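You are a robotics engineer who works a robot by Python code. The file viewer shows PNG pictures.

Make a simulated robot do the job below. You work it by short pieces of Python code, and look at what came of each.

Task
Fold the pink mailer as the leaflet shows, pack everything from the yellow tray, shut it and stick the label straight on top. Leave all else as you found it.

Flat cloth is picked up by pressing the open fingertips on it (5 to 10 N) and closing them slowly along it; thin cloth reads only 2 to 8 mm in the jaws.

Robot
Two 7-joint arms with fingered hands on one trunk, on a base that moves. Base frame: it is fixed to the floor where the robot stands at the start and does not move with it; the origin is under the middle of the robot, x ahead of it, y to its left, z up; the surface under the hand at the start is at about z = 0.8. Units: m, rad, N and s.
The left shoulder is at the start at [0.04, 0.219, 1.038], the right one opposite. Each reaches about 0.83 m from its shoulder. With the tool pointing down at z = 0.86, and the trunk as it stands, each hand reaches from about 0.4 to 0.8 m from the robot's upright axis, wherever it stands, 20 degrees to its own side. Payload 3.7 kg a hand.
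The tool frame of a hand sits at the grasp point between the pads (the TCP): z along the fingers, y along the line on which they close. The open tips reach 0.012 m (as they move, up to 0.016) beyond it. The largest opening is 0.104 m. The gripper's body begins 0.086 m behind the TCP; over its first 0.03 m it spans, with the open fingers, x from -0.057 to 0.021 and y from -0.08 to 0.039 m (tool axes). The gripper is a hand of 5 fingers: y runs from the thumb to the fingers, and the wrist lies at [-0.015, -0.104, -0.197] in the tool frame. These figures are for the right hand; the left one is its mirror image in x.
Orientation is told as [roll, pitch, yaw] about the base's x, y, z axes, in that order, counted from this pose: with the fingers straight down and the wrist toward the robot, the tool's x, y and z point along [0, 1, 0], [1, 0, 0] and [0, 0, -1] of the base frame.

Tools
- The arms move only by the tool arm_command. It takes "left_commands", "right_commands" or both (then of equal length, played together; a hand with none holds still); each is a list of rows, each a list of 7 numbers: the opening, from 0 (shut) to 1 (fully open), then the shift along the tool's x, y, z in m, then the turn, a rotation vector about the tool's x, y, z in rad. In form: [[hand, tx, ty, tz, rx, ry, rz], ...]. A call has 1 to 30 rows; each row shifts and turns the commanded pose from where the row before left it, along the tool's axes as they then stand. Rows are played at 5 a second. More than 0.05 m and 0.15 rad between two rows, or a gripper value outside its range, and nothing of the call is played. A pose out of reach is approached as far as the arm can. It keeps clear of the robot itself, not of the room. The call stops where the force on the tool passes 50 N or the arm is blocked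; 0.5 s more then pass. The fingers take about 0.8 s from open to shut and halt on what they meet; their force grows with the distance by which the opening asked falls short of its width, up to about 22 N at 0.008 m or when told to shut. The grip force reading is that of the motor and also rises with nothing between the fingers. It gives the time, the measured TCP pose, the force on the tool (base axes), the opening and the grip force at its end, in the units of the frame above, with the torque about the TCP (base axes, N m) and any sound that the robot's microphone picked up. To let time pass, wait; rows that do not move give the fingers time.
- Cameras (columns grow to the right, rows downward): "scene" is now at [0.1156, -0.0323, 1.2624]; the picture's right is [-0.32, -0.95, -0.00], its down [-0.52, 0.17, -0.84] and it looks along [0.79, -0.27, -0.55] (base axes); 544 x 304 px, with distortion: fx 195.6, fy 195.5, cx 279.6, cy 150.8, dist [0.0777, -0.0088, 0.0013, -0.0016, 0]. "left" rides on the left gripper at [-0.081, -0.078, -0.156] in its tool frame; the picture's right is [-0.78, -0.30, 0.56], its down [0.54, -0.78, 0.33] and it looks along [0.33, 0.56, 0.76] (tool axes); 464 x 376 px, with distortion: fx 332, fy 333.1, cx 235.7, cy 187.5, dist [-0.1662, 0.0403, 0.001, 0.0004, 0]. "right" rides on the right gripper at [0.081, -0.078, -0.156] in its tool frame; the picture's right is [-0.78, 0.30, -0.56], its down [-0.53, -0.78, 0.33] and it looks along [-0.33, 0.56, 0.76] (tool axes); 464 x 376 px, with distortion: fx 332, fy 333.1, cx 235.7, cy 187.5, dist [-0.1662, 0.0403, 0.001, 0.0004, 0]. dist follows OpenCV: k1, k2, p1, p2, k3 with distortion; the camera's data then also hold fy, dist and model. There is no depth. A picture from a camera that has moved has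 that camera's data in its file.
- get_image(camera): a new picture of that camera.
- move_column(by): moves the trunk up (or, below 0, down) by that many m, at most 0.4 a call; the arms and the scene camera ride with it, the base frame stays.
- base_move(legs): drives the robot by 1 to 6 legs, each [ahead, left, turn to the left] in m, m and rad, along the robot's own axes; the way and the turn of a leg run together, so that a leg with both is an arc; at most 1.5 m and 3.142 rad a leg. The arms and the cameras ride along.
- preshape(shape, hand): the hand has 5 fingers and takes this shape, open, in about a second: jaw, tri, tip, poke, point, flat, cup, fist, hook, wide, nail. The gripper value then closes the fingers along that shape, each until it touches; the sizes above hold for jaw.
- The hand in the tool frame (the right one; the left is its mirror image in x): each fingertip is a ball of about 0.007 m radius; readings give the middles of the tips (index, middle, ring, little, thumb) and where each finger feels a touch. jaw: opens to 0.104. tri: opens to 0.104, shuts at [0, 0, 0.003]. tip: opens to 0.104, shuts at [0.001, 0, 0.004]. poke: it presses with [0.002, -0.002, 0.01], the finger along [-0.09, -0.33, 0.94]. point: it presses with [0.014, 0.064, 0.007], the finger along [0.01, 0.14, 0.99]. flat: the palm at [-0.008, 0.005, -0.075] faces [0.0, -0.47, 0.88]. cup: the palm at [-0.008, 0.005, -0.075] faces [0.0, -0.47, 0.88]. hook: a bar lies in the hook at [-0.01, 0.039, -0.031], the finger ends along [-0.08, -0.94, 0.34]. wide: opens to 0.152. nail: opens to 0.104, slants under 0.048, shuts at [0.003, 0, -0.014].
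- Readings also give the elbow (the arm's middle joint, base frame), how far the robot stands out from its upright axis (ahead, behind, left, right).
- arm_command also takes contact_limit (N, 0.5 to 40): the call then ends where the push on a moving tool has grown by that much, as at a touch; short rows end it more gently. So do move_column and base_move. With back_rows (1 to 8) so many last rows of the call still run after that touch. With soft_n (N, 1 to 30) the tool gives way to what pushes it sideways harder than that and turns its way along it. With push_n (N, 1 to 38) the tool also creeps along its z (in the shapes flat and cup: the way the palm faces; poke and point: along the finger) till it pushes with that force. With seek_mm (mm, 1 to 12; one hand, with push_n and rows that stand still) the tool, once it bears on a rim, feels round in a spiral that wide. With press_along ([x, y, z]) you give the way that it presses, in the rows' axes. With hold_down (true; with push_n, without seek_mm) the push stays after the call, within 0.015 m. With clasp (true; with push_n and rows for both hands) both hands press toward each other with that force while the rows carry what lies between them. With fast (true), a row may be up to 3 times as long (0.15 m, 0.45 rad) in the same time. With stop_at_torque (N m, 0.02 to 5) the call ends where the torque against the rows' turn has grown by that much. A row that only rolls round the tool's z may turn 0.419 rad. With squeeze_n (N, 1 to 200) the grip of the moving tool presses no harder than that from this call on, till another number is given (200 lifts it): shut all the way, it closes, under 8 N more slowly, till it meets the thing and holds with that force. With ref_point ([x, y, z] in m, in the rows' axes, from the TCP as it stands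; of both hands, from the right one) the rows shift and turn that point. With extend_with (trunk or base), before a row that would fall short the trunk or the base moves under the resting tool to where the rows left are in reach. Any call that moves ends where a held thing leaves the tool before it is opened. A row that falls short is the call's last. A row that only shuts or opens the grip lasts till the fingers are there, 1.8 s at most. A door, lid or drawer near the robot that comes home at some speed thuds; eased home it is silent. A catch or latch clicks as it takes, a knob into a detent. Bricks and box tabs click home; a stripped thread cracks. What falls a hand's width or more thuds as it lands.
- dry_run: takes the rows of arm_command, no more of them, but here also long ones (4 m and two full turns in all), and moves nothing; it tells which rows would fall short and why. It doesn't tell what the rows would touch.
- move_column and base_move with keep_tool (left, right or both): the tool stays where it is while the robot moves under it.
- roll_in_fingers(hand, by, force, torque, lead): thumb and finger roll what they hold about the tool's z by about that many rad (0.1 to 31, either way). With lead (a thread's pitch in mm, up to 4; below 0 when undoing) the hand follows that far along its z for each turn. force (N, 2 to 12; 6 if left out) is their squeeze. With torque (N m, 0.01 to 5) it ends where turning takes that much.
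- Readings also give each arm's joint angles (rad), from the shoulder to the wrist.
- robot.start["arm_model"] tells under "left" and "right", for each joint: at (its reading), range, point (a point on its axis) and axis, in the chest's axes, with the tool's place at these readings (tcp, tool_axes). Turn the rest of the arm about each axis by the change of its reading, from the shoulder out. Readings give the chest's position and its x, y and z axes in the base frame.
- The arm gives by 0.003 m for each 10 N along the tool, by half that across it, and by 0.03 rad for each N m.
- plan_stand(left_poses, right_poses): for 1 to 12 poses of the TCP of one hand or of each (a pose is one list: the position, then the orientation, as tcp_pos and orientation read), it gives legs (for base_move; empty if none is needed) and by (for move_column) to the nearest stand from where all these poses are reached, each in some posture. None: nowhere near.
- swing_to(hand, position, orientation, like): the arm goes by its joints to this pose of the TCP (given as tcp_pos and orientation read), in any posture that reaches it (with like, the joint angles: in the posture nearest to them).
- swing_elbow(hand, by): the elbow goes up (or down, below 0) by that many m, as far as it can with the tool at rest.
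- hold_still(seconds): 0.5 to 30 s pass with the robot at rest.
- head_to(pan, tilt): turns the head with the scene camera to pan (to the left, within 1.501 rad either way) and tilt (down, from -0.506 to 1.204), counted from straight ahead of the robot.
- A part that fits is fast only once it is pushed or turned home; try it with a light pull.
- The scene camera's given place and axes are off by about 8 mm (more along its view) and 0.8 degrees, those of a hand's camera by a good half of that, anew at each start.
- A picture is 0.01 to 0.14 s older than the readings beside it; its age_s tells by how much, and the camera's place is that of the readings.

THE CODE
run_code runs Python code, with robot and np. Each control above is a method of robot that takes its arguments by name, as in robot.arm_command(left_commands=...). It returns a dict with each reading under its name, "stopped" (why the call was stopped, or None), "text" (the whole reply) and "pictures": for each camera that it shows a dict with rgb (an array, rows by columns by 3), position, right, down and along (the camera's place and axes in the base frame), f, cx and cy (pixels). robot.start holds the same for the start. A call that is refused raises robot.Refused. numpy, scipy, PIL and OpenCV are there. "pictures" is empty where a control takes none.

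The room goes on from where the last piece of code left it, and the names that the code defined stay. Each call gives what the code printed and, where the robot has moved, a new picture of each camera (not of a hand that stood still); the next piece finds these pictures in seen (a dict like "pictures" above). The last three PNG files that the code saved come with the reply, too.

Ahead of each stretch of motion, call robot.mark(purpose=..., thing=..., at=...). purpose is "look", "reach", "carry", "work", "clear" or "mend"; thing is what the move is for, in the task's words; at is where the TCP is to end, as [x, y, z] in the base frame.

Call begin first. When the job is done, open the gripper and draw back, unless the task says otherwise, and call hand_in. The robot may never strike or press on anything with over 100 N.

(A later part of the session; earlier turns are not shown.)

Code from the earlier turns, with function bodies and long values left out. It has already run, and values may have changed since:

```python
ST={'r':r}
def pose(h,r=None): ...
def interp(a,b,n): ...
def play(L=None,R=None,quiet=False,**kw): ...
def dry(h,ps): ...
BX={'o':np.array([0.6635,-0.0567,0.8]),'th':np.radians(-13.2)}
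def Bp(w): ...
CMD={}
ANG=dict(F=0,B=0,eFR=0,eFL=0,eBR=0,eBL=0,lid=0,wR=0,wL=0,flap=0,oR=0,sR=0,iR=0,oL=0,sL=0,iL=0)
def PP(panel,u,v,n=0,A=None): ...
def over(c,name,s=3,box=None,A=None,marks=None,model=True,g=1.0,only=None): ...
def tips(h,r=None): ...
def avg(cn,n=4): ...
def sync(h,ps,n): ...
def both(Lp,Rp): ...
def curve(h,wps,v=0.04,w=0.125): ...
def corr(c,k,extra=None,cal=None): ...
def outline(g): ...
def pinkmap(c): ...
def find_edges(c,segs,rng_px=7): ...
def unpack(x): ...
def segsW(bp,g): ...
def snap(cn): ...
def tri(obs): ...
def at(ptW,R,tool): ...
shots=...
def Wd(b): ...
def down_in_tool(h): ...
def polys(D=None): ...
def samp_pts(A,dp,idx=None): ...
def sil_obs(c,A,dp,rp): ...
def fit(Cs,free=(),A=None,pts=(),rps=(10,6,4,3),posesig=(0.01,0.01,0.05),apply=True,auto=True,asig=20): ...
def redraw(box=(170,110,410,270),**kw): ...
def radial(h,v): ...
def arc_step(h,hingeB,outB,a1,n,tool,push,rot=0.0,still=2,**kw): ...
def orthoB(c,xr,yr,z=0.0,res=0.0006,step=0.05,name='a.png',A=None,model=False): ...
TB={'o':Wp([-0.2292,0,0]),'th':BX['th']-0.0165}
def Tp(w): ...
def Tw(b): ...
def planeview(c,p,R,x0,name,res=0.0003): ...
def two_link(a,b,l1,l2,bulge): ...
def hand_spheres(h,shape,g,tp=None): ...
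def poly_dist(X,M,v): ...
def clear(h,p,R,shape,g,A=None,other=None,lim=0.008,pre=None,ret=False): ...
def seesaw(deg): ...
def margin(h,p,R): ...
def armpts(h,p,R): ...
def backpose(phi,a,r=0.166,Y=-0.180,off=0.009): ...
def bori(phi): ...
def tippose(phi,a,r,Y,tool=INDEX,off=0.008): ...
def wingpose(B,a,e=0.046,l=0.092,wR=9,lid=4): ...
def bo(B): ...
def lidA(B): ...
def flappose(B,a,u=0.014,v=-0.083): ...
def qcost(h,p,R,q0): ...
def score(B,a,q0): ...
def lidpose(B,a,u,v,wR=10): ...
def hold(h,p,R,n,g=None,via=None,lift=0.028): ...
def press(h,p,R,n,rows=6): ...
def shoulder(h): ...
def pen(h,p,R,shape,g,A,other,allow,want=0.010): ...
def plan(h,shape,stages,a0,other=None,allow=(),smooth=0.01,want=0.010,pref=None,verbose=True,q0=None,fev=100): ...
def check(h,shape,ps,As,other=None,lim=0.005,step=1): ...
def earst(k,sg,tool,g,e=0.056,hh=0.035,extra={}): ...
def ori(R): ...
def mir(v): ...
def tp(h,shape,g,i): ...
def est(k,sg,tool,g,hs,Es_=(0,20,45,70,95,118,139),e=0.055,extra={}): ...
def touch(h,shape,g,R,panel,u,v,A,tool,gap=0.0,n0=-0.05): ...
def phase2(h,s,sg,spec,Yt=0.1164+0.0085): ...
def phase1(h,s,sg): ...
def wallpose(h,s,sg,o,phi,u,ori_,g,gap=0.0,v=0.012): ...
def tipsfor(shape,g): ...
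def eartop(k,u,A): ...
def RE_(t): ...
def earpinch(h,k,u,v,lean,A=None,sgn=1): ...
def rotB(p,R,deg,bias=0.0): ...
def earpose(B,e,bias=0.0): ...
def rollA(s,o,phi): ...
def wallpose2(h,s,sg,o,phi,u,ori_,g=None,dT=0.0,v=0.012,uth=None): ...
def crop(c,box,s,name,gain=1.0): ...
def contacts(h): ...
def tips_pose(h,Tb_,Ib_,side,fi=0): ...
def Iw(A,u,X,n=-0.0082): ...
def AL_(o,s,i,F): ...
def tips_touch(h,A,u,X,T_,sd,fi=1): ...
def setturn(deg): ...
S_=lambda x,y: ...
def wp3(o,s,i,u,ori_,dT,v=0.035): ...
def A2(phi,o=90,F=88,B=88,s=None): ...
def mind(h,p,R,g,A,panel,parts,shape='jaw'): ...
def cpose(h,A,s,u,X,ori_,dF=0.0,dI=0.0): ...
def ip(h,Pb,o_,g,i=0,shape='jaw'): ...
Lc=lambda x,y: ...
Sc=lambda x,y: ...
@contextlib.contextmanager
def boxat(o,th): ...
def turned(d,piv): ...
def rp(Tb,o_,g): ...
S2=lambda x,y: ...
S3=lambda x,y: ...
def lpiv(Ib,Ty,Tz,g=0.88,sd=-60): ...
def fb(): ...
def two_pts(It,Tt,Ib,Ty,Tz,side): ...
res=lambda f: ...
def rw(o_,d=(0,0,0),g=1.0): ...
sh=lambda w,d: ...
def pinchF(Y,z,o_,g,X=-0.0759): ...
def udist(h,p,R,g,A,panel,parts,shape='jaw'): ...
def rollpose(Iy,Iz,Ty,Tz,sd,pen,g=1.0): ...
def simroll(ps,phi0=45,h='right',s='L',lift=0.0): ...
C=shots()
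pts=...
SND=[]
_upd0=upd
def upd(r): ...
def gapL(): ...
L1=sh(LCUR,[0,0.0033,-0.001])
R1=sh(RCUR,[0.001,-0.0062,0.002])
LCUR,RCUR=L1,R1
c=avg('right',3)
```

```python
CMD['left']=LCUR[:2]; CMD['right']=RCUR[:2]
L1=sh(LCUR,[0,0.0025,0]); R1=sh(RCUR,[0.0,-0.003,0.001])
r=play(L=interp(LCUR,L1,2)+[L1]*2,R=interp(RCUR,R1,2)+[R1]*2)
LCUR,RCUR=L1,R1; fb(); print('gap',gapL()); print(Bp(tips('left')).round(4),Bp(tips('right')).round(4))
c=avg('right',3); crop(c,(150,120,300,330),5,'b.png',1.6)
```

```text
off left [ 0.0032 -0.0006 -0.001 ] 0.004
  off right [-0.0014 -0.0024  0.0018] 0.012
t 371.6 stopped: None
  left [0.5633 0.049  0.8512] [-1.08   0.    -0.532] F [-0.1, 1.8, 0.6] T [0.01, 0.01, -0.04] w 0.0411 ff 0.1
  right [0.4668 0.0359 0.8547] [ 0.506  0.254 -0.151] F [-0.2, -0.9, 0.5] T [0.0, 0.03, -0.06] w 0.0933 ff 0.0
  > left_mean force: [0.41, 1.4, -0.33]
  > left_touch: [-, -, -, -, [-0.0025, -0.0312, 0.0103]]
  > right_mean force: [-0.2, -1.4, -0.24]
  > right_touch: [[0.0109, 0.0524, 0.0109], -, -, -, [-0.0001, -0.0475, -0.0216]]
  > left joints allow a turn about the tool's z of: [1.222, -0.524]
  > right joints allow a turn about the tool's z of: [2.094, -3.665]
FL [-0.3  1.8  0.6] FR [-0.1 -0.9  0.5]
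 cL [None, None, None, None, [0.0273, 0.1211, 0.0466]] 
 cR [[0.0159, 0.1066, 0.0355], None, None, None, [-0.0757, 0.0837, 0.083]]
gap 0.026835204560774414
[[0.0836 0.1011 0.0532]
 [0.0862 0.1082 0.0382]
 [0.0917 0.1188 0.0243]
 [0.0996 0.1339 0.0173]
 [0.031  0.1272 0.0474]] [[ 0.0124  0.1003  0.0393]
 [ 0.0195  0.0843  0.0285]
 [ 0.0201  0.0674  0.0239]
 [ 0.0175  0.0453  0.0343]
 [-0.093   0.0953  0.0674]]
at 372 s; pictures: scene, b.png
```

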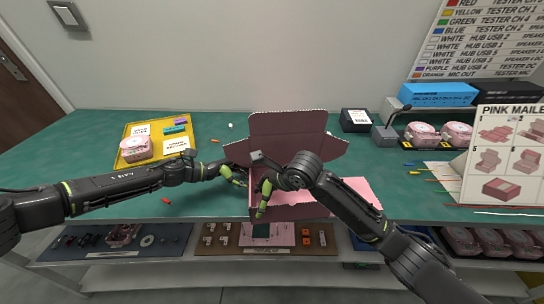

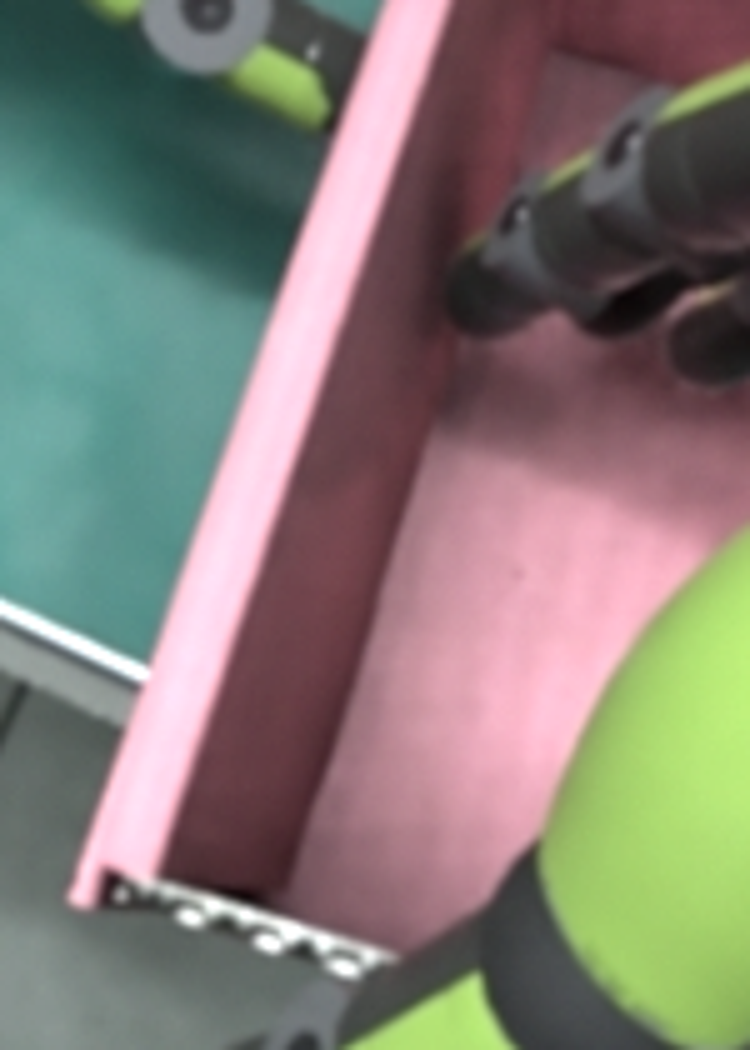

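```python
ANG.update(sL=80,iL=98,oL=89)
for o_ in [(-3,-20,42),(-3,-20,45),(5,-20,45),(-10,-20,45)]:
    w=ip('right',[0.005,0.1025,0.029],o_,1.0)
    print(o_,[Bp(w[0]+w[1]@tp('right','jaw',1.0,i)).round(3).tolist() for i in range(5)],margin('right',w[0],w[1]),clear('right',*w[:2],'jaw',1.0))
WR=ip('right',[0.005,0.1025,0.029],(-3,-20,42),1.0)
for Tb_,Ib_ in [([-0.02,0.1265,0.074],[0.028,0.112,0.096]),([-0.005,0.1265,0.074],[0.028,0.112,0.096]),([0.005,0.1265,0.076],[0.028,0.112,0.096])]:
  for sd in (-10,-20,-30):
    w=tips_pose('left',Tb_,Ib_,sd)
    print(Tb_,sd,ori(w[1]).round(),round(w[2],2),margin('left',w[0],w[1]),clear('left',w[0],w[1],'jaw',w[2],other=(WR[0],WR[1],'jaw',1.0)))
```

```text
(-3, -20, 42) [[0.005, 0.102, 0.029], [0.0, 0.091, 0.018], [-0.002, 0.076, 0.01], [-0.001, 0.052, 0.014], [-0.108, 0.103, 0.067]] 0.57 index3/iL- -2, ring3/base+ 1, ring3/table 3, index3/eBL+ 4, little3/base+ 5, little3/table 7, index3/oL+ 7, index3/eFL+ 7
(-3, -20, 45) [[0.005, 0.102, 0.029], [0.0, 0.091, 0.017], [-0.003, 0.077, 0.009], [-0.002, 0.053, 0.011], [-0.108, 0.103, 0.066]] 0.56 index3/iL- -2, ring3/base+ -0, ring3/table 2, little3/base+ 2, palm/F+ 3, little3/table 4, index3/eBL+ 4, index3/oL+ 7, index3/eFL+ 7
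(5, -20, 45) [[0.005, 0.102, 0.029], [0.002, 0.091, 0.017], [0.001, 0.076, 0.009], [0.005, 0.052, 0.011], [-0.107, 0.088, 0.066]] 0.63 index3/iL- -2, ring3/base+ -0, ring3/table 2, little3/base+ 2, little3/table 4, index3/eBL+ 4, thumb2/F- 6, index3/oL+ 7, index3/eFL+ 7
(-10, -20, 45) [[0.005, 0.102, 0.029], [-0.001, 0.092, 0.017], [-0.006, 0.078, 0.009], [-0.008, 0.054, 0.011], [-0.107, 0.117, 0.066]] 0.51 palm/F+ -4, index3/iL- -2, palm/F- -0, ring3/base+ -0, ring3/table 2, little3/base+ 2, little3/table 4, index3/eBL+ 4, index3/oL+ 7, index3/eFL+ 7, middle3/iL- 8
[-0.02, 0.1265, 0.074] -10 [-10.  24. -10.] 0.38 0.22 thumb3/oL- 1, index3/iL+ 1, index3/sL- 1, thumb3/sL+ 3, thumb3/eFL- 4, thumb3/sL- 4, middle3/sL- 5, middle3/oL- 5, index3/oL+ 5, thumb2/sL- 6, thumb2/oL- 6, thumb3/iL+ 7
[-0.02, 0.1265, 0.074] -20 [-10.  23. -20.] 0.38 0.24 thumb3/oL- 1, index3/iL+ 1, index3/sL- 1, middle3/sL- 2, middle3/oL- 3, thumb3/eFL- 4, thumb3/sL+ 5, index3/oL+ 5, thumb3/sL- 7, thumb3/iL+ 7, middle3/iL+ 8
[-0.02, 0.1265, 0.074] -30 [-10.  22. -30.] 0.38 0.29 middle3/sL- -0, middle3/oL- 0, thumb3/oL- 1, index3/iL+ 1, index3/sL- 1, thumb3/eFL- 4, index3/oL+ 5, thumb3/sL+ 5, middle3/iL+ 6, thumb3/iL+ 7
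[-0.005, 0.1265, 0.074] -10 [-14.  32. -10.] 0.26 0.23 thumb3/oL- 1, index3/iL+ 1, index3/sL- 1, thumb3/sL+ 4, middle3/sL- 4, middle3/oL- 5, index3/oL+ 5, thumb3/sL- 5, thumb2/sL- 6, thumb2/oL- 7, thumb3/iL+ 7
[-0.005, 0.1265, 0.074] -20 [-14.  30. -20.] 0.26 0.27 thumb3/oL- 1, index3/iL+ 1, index3/sL- 1, middle3/sL- 2, middle3/oL- 2, thumb3/sL+ 5, index3/oL+ 5, thumb3/iL+ 7, middle3/iL+ 7, thumb3/sL- 8, little2/wL+ 8
[-0.005, 0.1265, 0.074] -30 [-15.  29. -30.] 0.26 0.34 middle3/sL- -1, middle3/oL- -0, thumb3/oL- 1, index3/iL+ 1, index3/sL- 1, index3/oL+ 5, middle3/iL+ 5, thumb3/sL+ 6, little2/wL+ 7, thumb3/iL+ 7, little3/wL+ 8
[0.005, 0.1265, 0.076] -10 [-19.  37. -10.] 0.18 0.26 thumb3/oL- 0, index3/iL+ 1, index3/sL- 1, middle3/sL- 4, thumb3/sL+ 4, middle3/oL- 5, thumb3/sL- 5, index3/oL+ 5, thumb3/iL+ 7, thumb2/sL- 8
[0.005, 0.1265, 0.076] -20 [-20.  35. -20.] 0.18 0.32 thumb3/oL- 0, middle3/sL- 1, index3/iL+ 1, index3/sL- 1, middle3/oL- 2, little2/wL+ 4, little3/wL+ 5, thumb3/sL+ 5, index3/oL+ 5, thumb3/sL- 6, middle3/iL+ 7, thumb3/iL+ 7
[0.005, 0.1265, 0.076] -30 [-20.  33. -30.] 0.18 0.41 middle3/sL- -1, middle3/oL- -1, thumb3/oL- 0, index3/iL+ 1, index3/sL- 1, little2/wL+ 2, little3/wL+ 3, middle3/iL+ 4, thumb3/sL+ 5, little1/wL+ 5, index3/oL+ 5, ring1/wL+ 5, ring2/wL+ 6, thumb3/iL+ 7, thumb3/sL- 8, middle3/eBL- 8
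at 372 s; pictures: none, as the robot has not moved
```

```python
robot.mark(purpose='work',thing='pink mailer left inner wall',at=WR[0].tolist())
CMD['left']=LCUR[:2]; CMD['right']=RCUR[:2]
W1=ip('right',[0.010,0.1025,0.035],(-1,-19,36),1.0); W2=ip('right',[0.007,0.1040,0.0265],(0,-20,42),1.0)
L1=sh(LCUR,[0,-0.0012,0])
Rp=interp(RCUR,W1,3)+interp(W1,W2,4)+[W2]*2
r=play(L=interp(LCUR,L1,7)+[L1]*2,R=Rp)
fb(); print('gap',gapL()); print(Bp(tips('left')).round(4),Bp(tips('right')).round(4))
if not r['stopped']: LCUR,RCUR=L1,W2
c=avg('right',3); over(c,'b.png',2.5,g=1.3,model=False)
```

```text
off left [ 0.003   0.0002 -0.0006] 0.004
t 374.4 stopped: None
  left [0.5629 0.0486 0.8516] [-1.081 -0.001 -0.534] F [-0.4, 4.3, -0.1] T [-0.02, 0.04, -0.13] w 0.0417 ff 0.0
  right [0.4509 0.0402 0.8479] [ 0.733  0.347 -0.131] F [0.5, -1.7, 0.7] T [-0.04, -0.11, -0.11] w 0.1005 ff 0.1
  > left_mean force: [0.63, 3.06, 0.6]
  > left_touch: [-, -, -, -, [-0.0036, -0.032, 0.0114]]
  > right_mean force: [0.23, -2.1, 2.13]
  > right_touch: [[0.0087, 0.0568, 0.01], -, [-0.0315, 0.0637, 0.0066], -, -]
  > left joints allow a turn about the tool's z of: [1.222, -0.524]
  > right joints allow a turn about the tool's z of: [2.094, -3.665]
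FL [-0.9  4.2 -0.1] FR [ 0.7 -1.6  0.7]
 cL [None, None, None, None, [0.0256, 0.1196, 0.0475]] 
 cR [[0.0025, 0.1082, 0.0251], None, [0.0005, 0.0761, -0.0001], None, None]
gap 0.02441403837816454
[[0.0832 0.1006 0.0536]
 [0.0858 0.1077 0.0386]
 [0.0914 0.1183 0.0247]
 [0.0993 0.1333 0.0177]
 [0.032  0.1268 0.0486]] [[-0.0028  0.1024  0.0298]
 [ 0.0004  0.0901  0.0155]
 [-0.0014  0.0748  0.0076]
 [-0.0033  0.0509  0.0129]
 [-0.1078  0.0966  0.0658]]
at 374 s; pictures: scene, right, b.png
```

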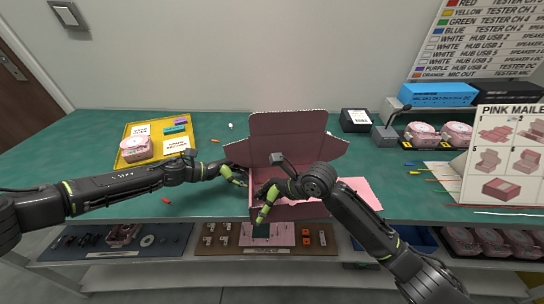

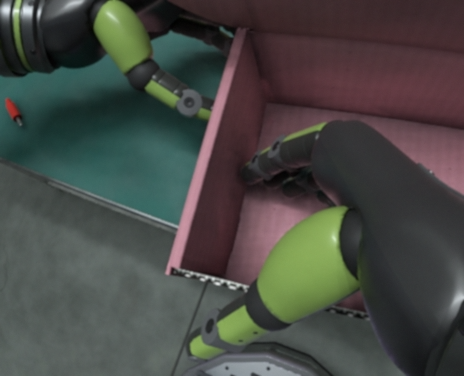

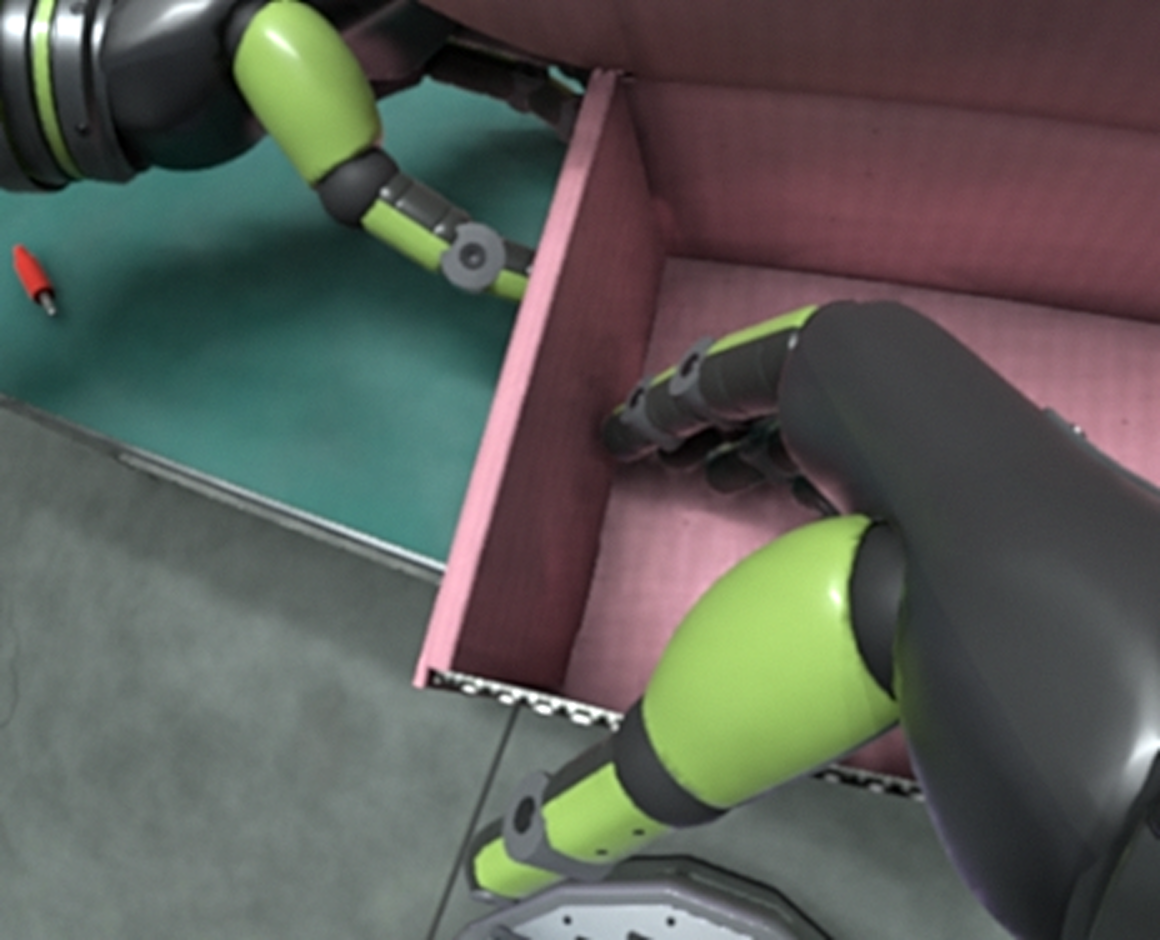

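```python
shots(box=(170,100,410,260))
def lt(Tb,o_,g): return ip('left',Tb,o_,g,4)
LW=[lt([0.030,0.1262,0.049],(-4,3,-56),0.405),lt([0.018,0.1262,0.055],(10,8,-45),0.405),lt([0.0,0.1262,0.064],(14,18,-30),0.405),lt([-0.014,0.1262,0.072],(12,30,-17),0.405),lt([-0.02,0.1262,0.074],(-10,33,-10),0.405)]
prev=LCUR
for w in LW:
    for x in interp(prev,w,2):
        print(ori(x[1]).round(),Bp(x[0]+x[1]@tp('left','jaw',x[2],0)).round(3),margin('left',x[0],x[1]),clear('left',x[0],x[1],'jaw',x[2],other=(RCUR[0],RCUR[1],'jaw',1.0),lim=0.006))
    prev=w
CMD['left']=LCUR[:2]; ps=curve('left',LW,v=0.012,w=0.1); print(len(ps)); dry('left',ps); CMD['left']=None
```

```text
[-14.   1. -59.] [0.084 0.109 0.055] 0.88 thumb3/oL- 1, middle3/oL+ 2, index3/oL+ 3, index3/B- 4, thumb3/eBL- 4, middle3/oL- 5, index3/eBL+ 5, middle3/B- 5, middle3/eBL- 5, index3/iL- 6, thumb3/other index3 24
[ -4.   3. -56.] [0.086 0.118 0.056] 0.72 thumb3/oL- 1, index3/oL- 3, thumb3/eBL- 3, thumb3/other index3 24
[  3.   5. -50.] [0.08  0.125 0.061] 0.57 thumb3/oL- 0, index3/oL- 1, thumb3/eBL- 3, palm/wL+ 5, index3/B- 5, index3/eBL- 5, thumb3/other index3 23
[ 10.   8. -45.] [0.074 0.131 0.066] 0.44 index1/wL- 0, thumb3/oL- 1, index1/wL+ 1, thumb3/eBL- 3, palm/wL+ 4, index3/oL- 6, thumb3/other index3 22
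[ 12.  13. -37.] [0.064 0.132 0.075] 0.35 index1/wL+ -7, index2/wL+ -6, thumb3/oL- 0, index3/wL+ 1, thumb3/eBL- 3, thumb3/other index2 22
[ 14.  18. -30.] [0.053 0.134 0.084] 0.28 thumb3/oL- 0, index2/wL+ 4, thumb3/eFL- 4, thumb3/eBL- 5, index1/wL+ 5, index3/wL+ 5, thumb3/other index2 25
[ 13.  24. -24.] [0.044 0.132 0.093] 0.25 thumb3/oL- 0, thumb3/eFL- 4, thumb2/sL- 4, thumb2/oL- 4, thumb3/sL+ 5, thumb3/sL- 6
[ 12.  30. -17.] [0.035 0.131 0.101] 0.23 thumb3/oL- 0, thumb2/sL- 3, thumb3/sL- 3, thumb2/oL- 3, thumb3/sL+ 3, thumb3/eFL- 4
[  1.  32. -14.] [0.031 0.121 0.103] 0.20 thumb3/oL- 0, thumb3/sL+ 3, thumb3/sL- 4, thumb2/sL- 4, thumb3/eFL- 4, thumb2/oL- 4
[-10.  33. -10.] [0.026 0.112 0.105] 0.19 thumb3/oL- 0, thumb3/sL+ 3, thumb3/eFL- 4, thumb3/sL- 4, thumb2/sL- 5, thumb2/oL- 6
17
left every row is in reach
left fingertips at the last pose, as now bent (base frame): [[0.531, 0.046, 0.907], [0.537, 0.061, 0.904], [0.543, 0.078, 0.906], [0.543, 0.094, 0.914], [0.487, 0.066, 0.876]]
at 374 s; pictures: scene, a.png, b.png, c.png
```

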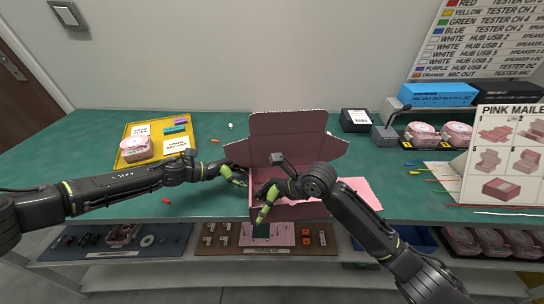

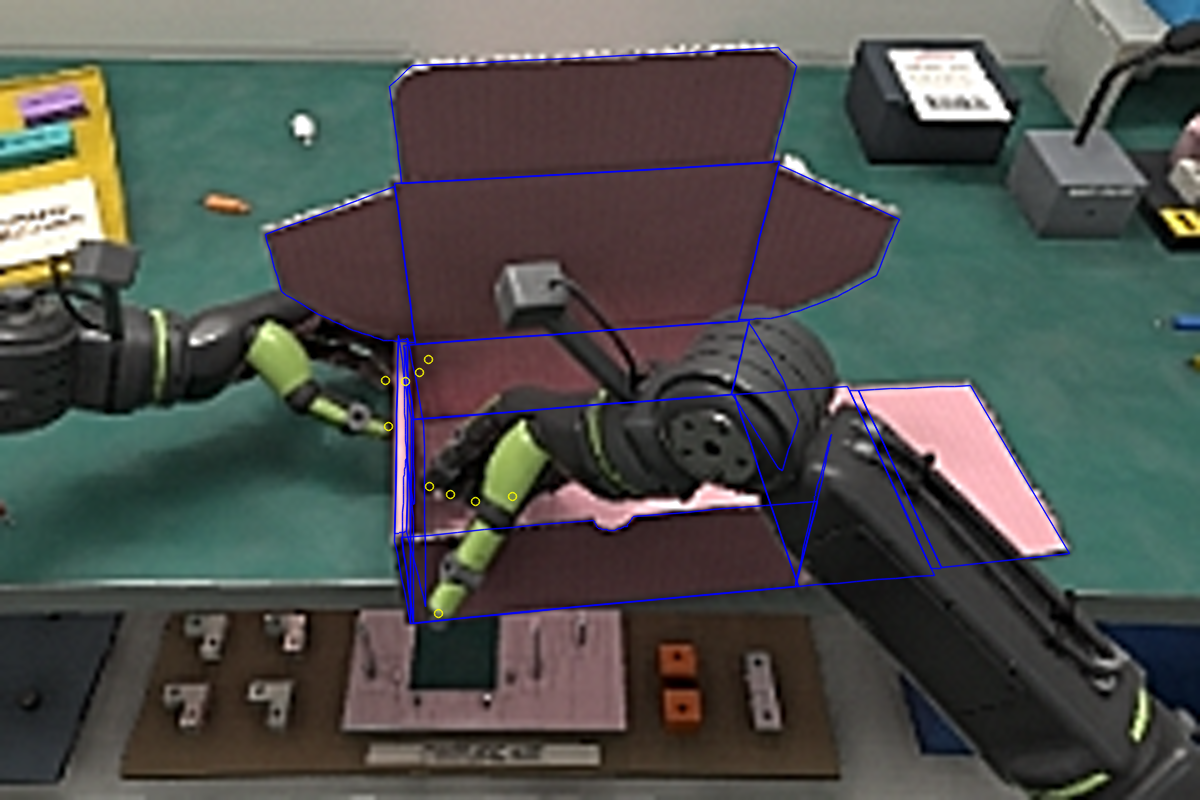

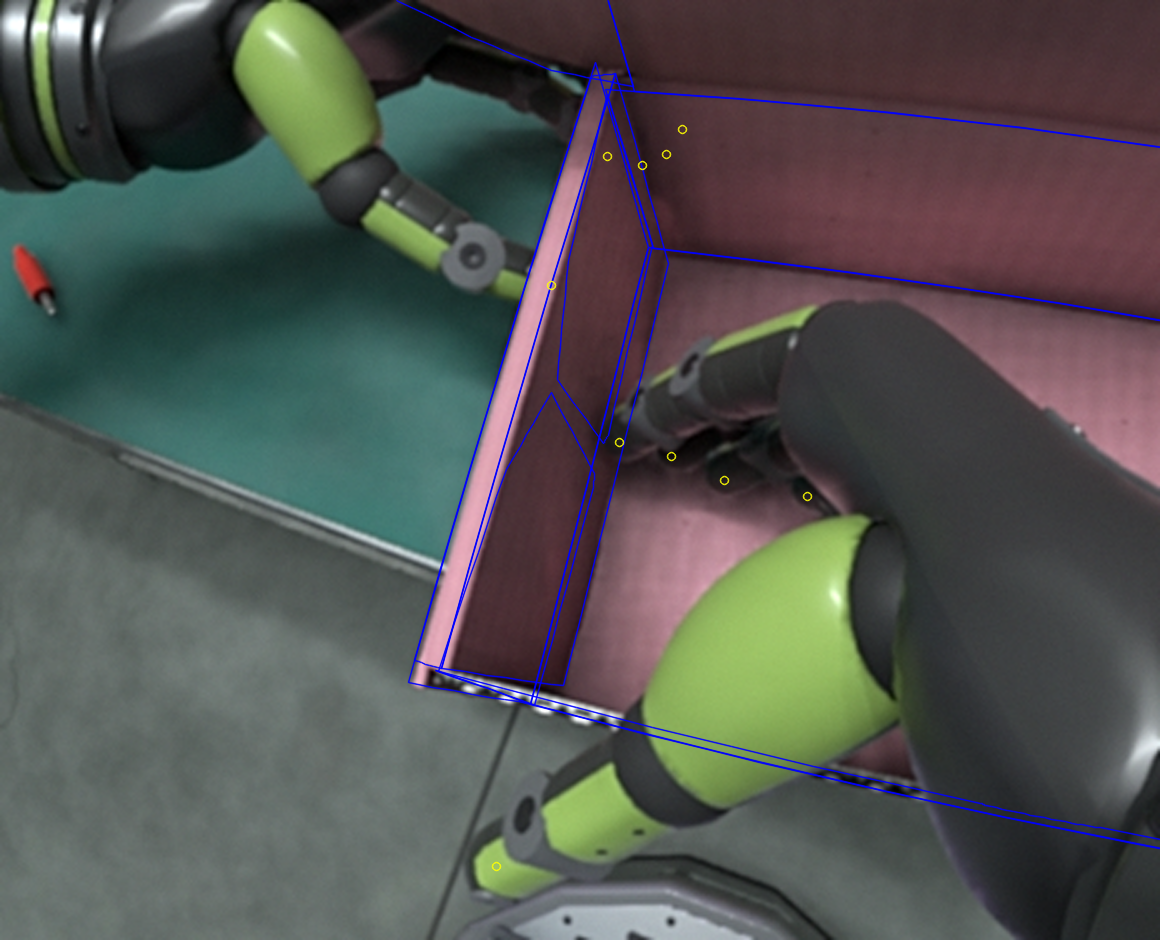

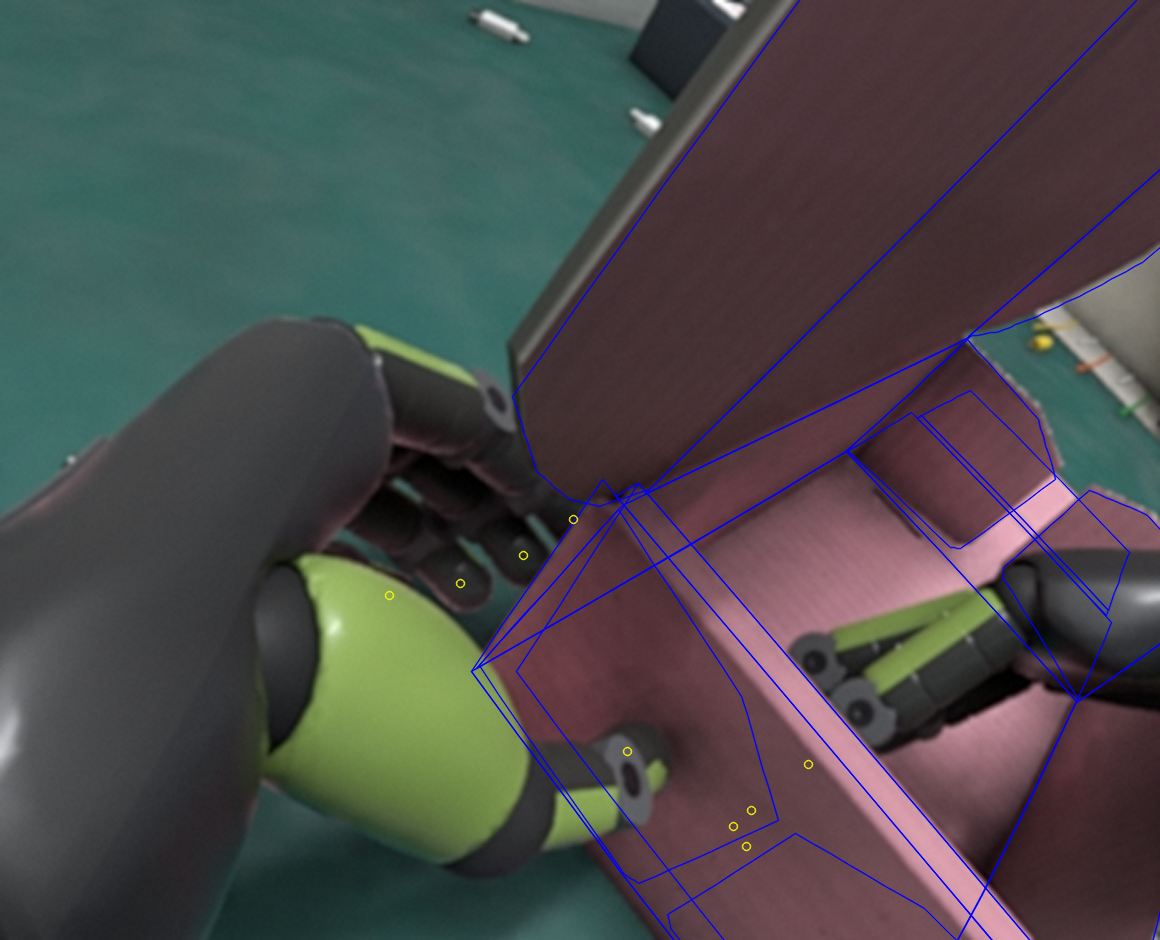

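```python
print(Bp(LCUR[0]+LCUR[1]@tp('left','jaw',0.405,4)))
Yt=0.1258
LW=[lt([0.028,Yt,0.049],(0,2,-60),0.405),lt([0.012,Yt,0.050],(12,4,-56),0.405),lt([-0.008,Yt,0.056],(14,9,-45),0.405),lt([-0.018,Yt,0.066],(14,20,-28),0.405),lt([-0.02,Yt,0.072],(10,31,-16),0.405),lt([-0.02,Yt,0.074],(-9,32,-10),0.405)]
CMD['left']=LCUR[:2]; ps=curve('left',LW,v=0.012,w=0.1); print(len(ps))
for x in ps[::2]: print(ori(x[1]).round(),Bp(x[0]+x[1]@tp('left','jaw',x[2],0)).round(3),', '.join(s for s in clear('left',x[0],x[1],'jaw',x[2],lim=0.005).split(', ') if not s.startswith('thumb3')))
robot.mark(purpose='reach',thing='top of the mailer left wall',at=LW[-1][0].tolist())
CMD['right']=RCUR[:2]; R1=sh(RCUR,[0,0,-0.002])
r=play(L=ps+[ps[-1]],R=interp(RCUR,R1,2))
fb(); print('gap',gapL()); print(Bp(tips('left')).round(4),Bp(tips('right')).round(4))
if not r['stopped']: LCUR,RCUR=ps[-1],R1
shots(box=(170,100,410,260))
```

```text
[0.0292 0.1265 0.049 ]
18
[-18.   1. -61.] [0.082 0.105 0.054] index3/B- 2, middle3/oL+ 2, middle3/B- 3, middle3/eBL+ 4
[ -7.   1. -60.] [0.084 0.115 0.055] index3/oL+ 1, index3/oL- 3, middle3/oL- 4, index3/B- 4, index3/eBL- 4
[  4.   3. -59.] [0.082 0.127 0.056] index3/oL- 3
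[ 13.   5. -53.] [0.063 0.134 0.06 ] 
[ 14.  10. -44.] [0.046 0.134 0.07 ] 
[ 14.  16. -34.] [0.038 0.134 0.081] 
[ 13.  23. -25.] [0.033 0.132 0.092] thumb2/sL- 5, thumb2/oL- 5
[ 10.  31. -16.] [0.029 0.128 0.102] thumb2/sL- 2, thumb2/oL- 3
[ -3.  32. -12.] [0.028 0.118 0.104] thumb2/sL- 5
  off right [-0.0019 -0.0014  0.0027] 0.01
t 378.7 stopped: None
  left [0.5088 0.0582 0.894 ] [-0.166 -0.556 -0.288] F [0.6, 3.1, -2.2] T [0.05, -0.05, -0.07] w 0.0415 ff 0.0
  right [0.4507 0.0403 0.848 ] [ 0.732  0.341 -0.13 ] F [-1.3, -2.6, 5.9] T [-0.29, -0.19, -0.18] w 0.1009 ff 0.0
  > left_touch: [-, -, -, -, [-0.006, -0.0298, 0.0051]]
  > right_touch: [[0.0087, 0.0543, 0.0113], -, [-0.0303, 0.0637, 0.0074], -, -]
  > left joints allow a turn about the tool's z of: [5.934, -1.396]
  > right joints allow a turn about the tool's z of: [2.094, -3.665]
FL [ 0.2  3.2 -2.2] FR [-1.  -2.7  5.9]
 cL [None, None, None, None, [-0.0192, 0.1176, 0.0729]] 
 cR [[-0.0003, 0.1093, 0.0255], None, [0.0007, 0.0776, 0.0005], None, None]
gap 0.020580544216125332
[[ 0.0288  0.1095  0.1049]
 [ 0.0328  0.1256  0.102 ]
 [ 0.0359  0.1436  0.1032]
 [ 0.0348  0.1598  0.1117]
 [-0.019   0.1231  0.0741]] [[-0.0046  0.1026  0.0287]
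 [ 0.0004  0.0902  0.0159]
 [-0.0007  0.0743  0.0095]
 [-0.0032  0.051   0.0133]
 [-0.1082  0.0967  0.0655]]
at 379 s; pictures: scene, left, a.png, b.png, c.png
```

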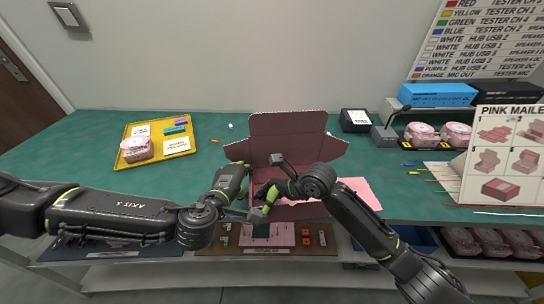

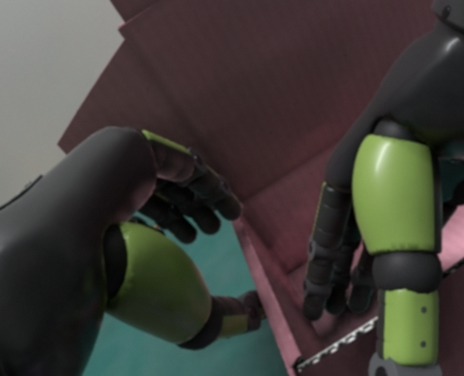

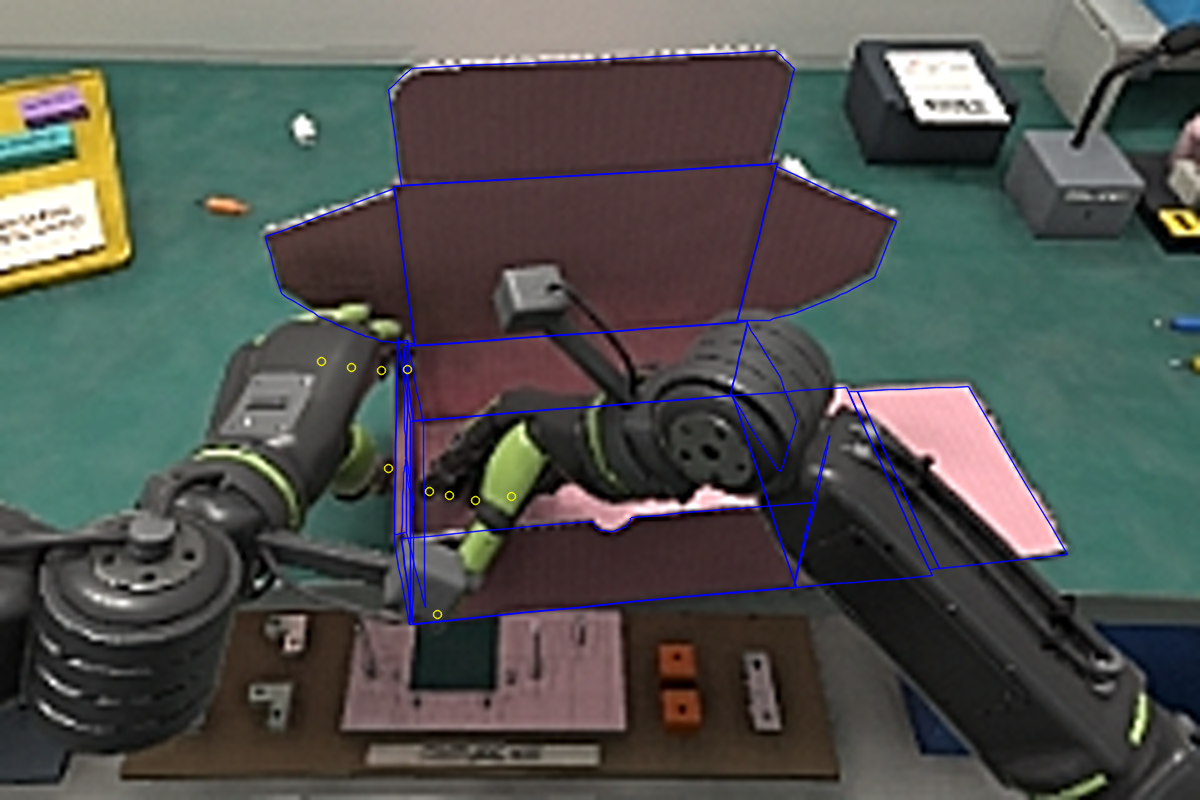

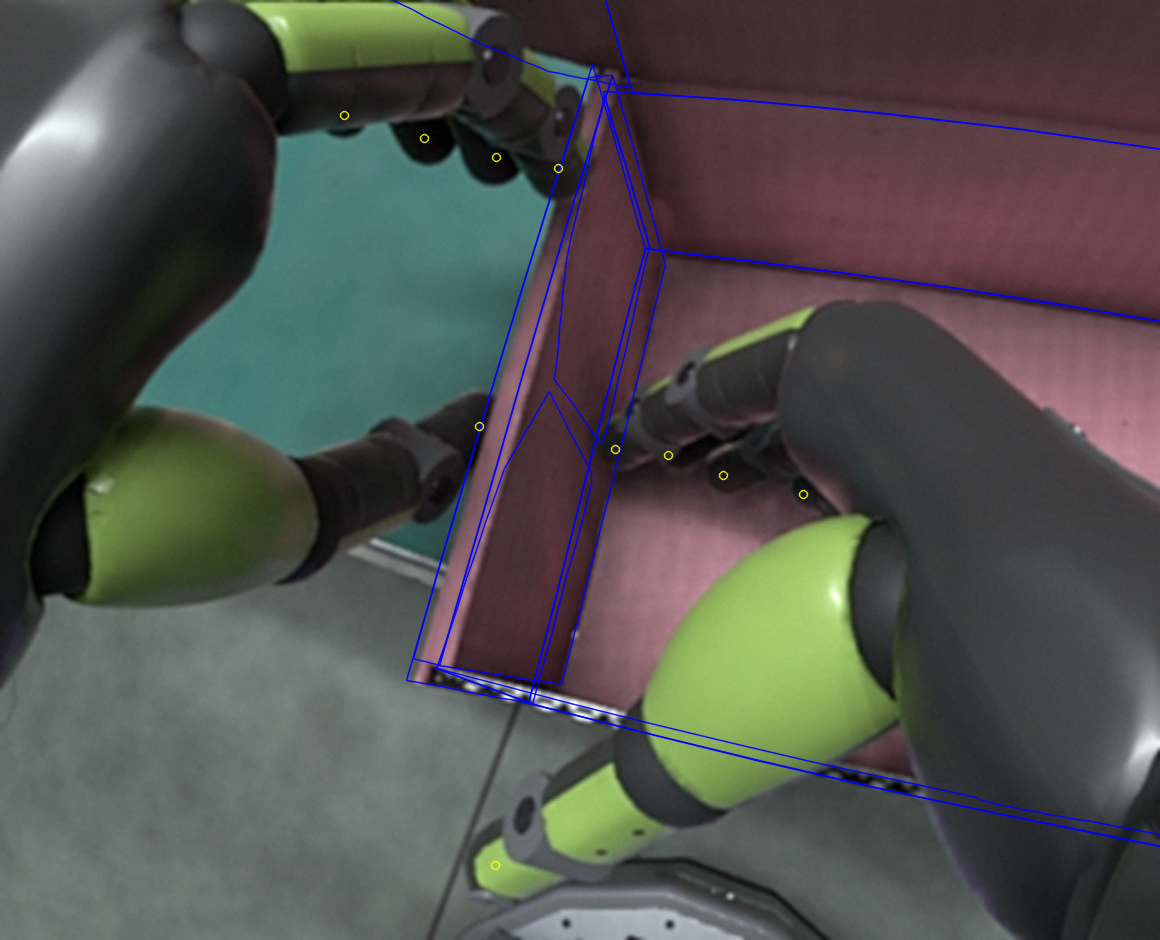

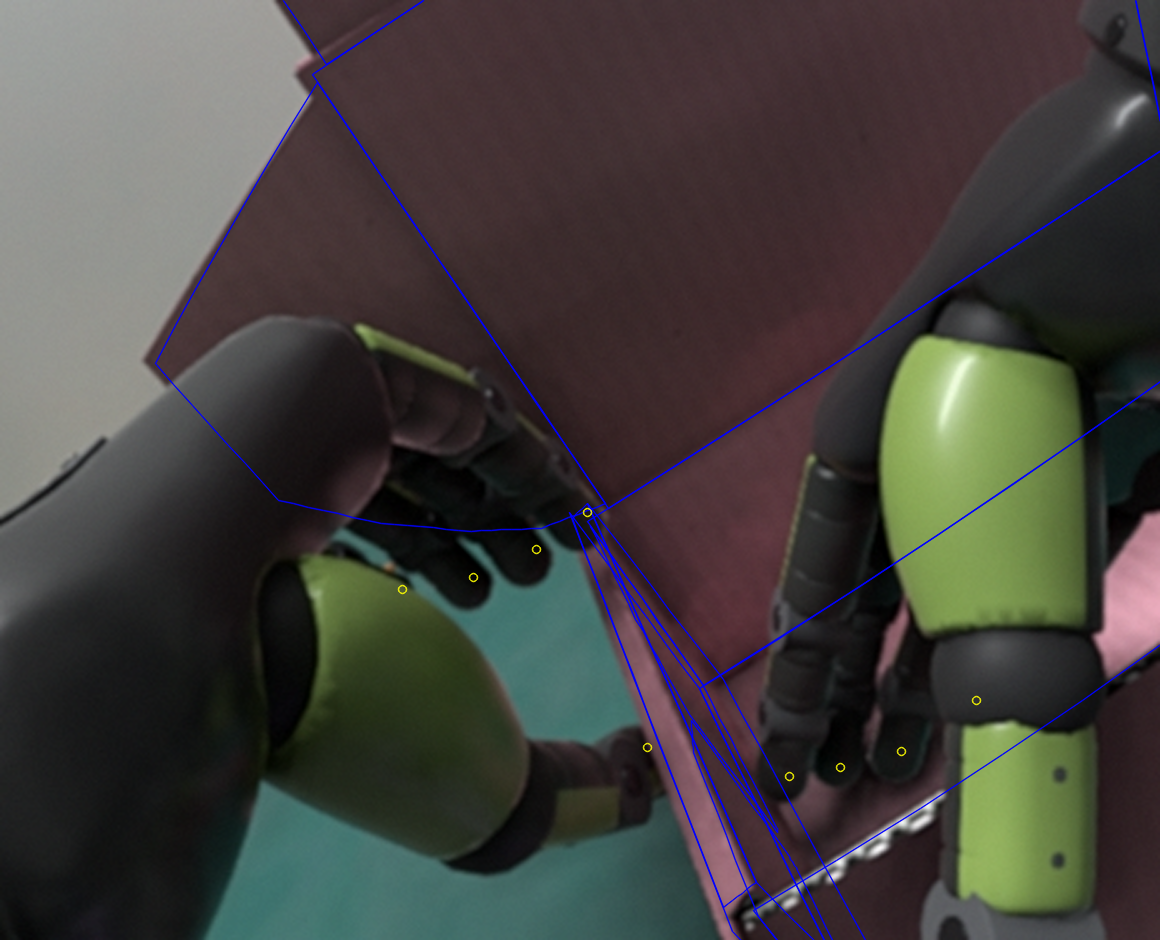

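```python
robot.mark(purpose='work',thing='pink mailer left wall tabs',at=(LCUR[0]-[0,0,0.015]).tolist())
CMD['left']=LCUR[:2]; CMD['right']=RCUR[:2]
L1=lt([-0.02,0.1255,0.073],(-8,24,-10),0.405); L2=sh(L1,[0,0,-0.005]); R1=sh(RCUR,[0,0.004,0.0005])
r=play(L=interp(LCUR,L1,3)+interp(L1,L2,2)+[L2]*2,R=interp(RCUR,R1,3))
fb(); print('gap',gapL()); print(Bp(tips('left')).round(4),Bp(tips('right')).round(4))
if not r['stopped']: LCUR,RCUR=L2,R1
c=avg('right',3); crop(c,(150,10,330,300),4,'b.png',1.8); c=avg('left',3); crop(c,(190,160,360,376),5,'c.png',1.8)
```

```text
off left [ 0.0015 -0.001   0.0028] 0.009
  off right [-0.0002 -0.0034  0.0031] 0.017
t 380.6 stopped: None
  left [0.5111 0.059  0.8868] [-0.166 -0.417 -0.271] F [-0.7, 5.7, 3.0] T [0.06, 0.07, -0.12] w 0.042 ff 0.1
  right [0.4529 0.0423 0.8489] [ 0.727  0.342 -0.14 ] F [-1.0, -6.3, 5.4] T [-0.33, -0.14, -0.34] w 0.1001 ff 0.0
  > left_mean force: [-1.19, 5.61, 3.99]
  > left_touch: [-, -, -, -, [-0.0052, -0.0271, 0.0034]]
  > right_mean force: [-2.2, -5.83, 5.12]
  > right_touch: [[0.0088, 0.0548, 0.0107], -, [-0.0321, 0.0648, 0.006], -, -]
  > left joints allow a turn about the tool's z of: [6.109, -1.396]
  > right joints allow a turn about the tool's z of: [2.094, -3.665]
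FL [-1.4  5.6  3. ] FR [-0.2 -6.4  5.4]
 cL [None, None, None, None, [-0.0174, 0.1194, 0.0716]] 
 cR [[0.0024, 0.1107, 0.0266], None, [0.0033, 0.077, 0.0009], None, None]
gap 0.02112471096396111
[[ 0.0327  0.1108  0.094 ]
 [ 0.036   0.1269  0.0909]
 [ 0.039   0.145   0.0922]
 [ 0.0388  0.1611  0.1011]
 [-0.0177  0.1255  0.0703]] [[-0.0026  0.1044  0.0295]
 [ 0.0022  0.0919  0.0168]
 [ 0.0018  0.0761  0.0094]
 [-0.0017  0.0527  0.0144]
 [-0.1062  0.0995  0.0665]]
at 381 s; pictures: scene, left, b.png, c.png
```

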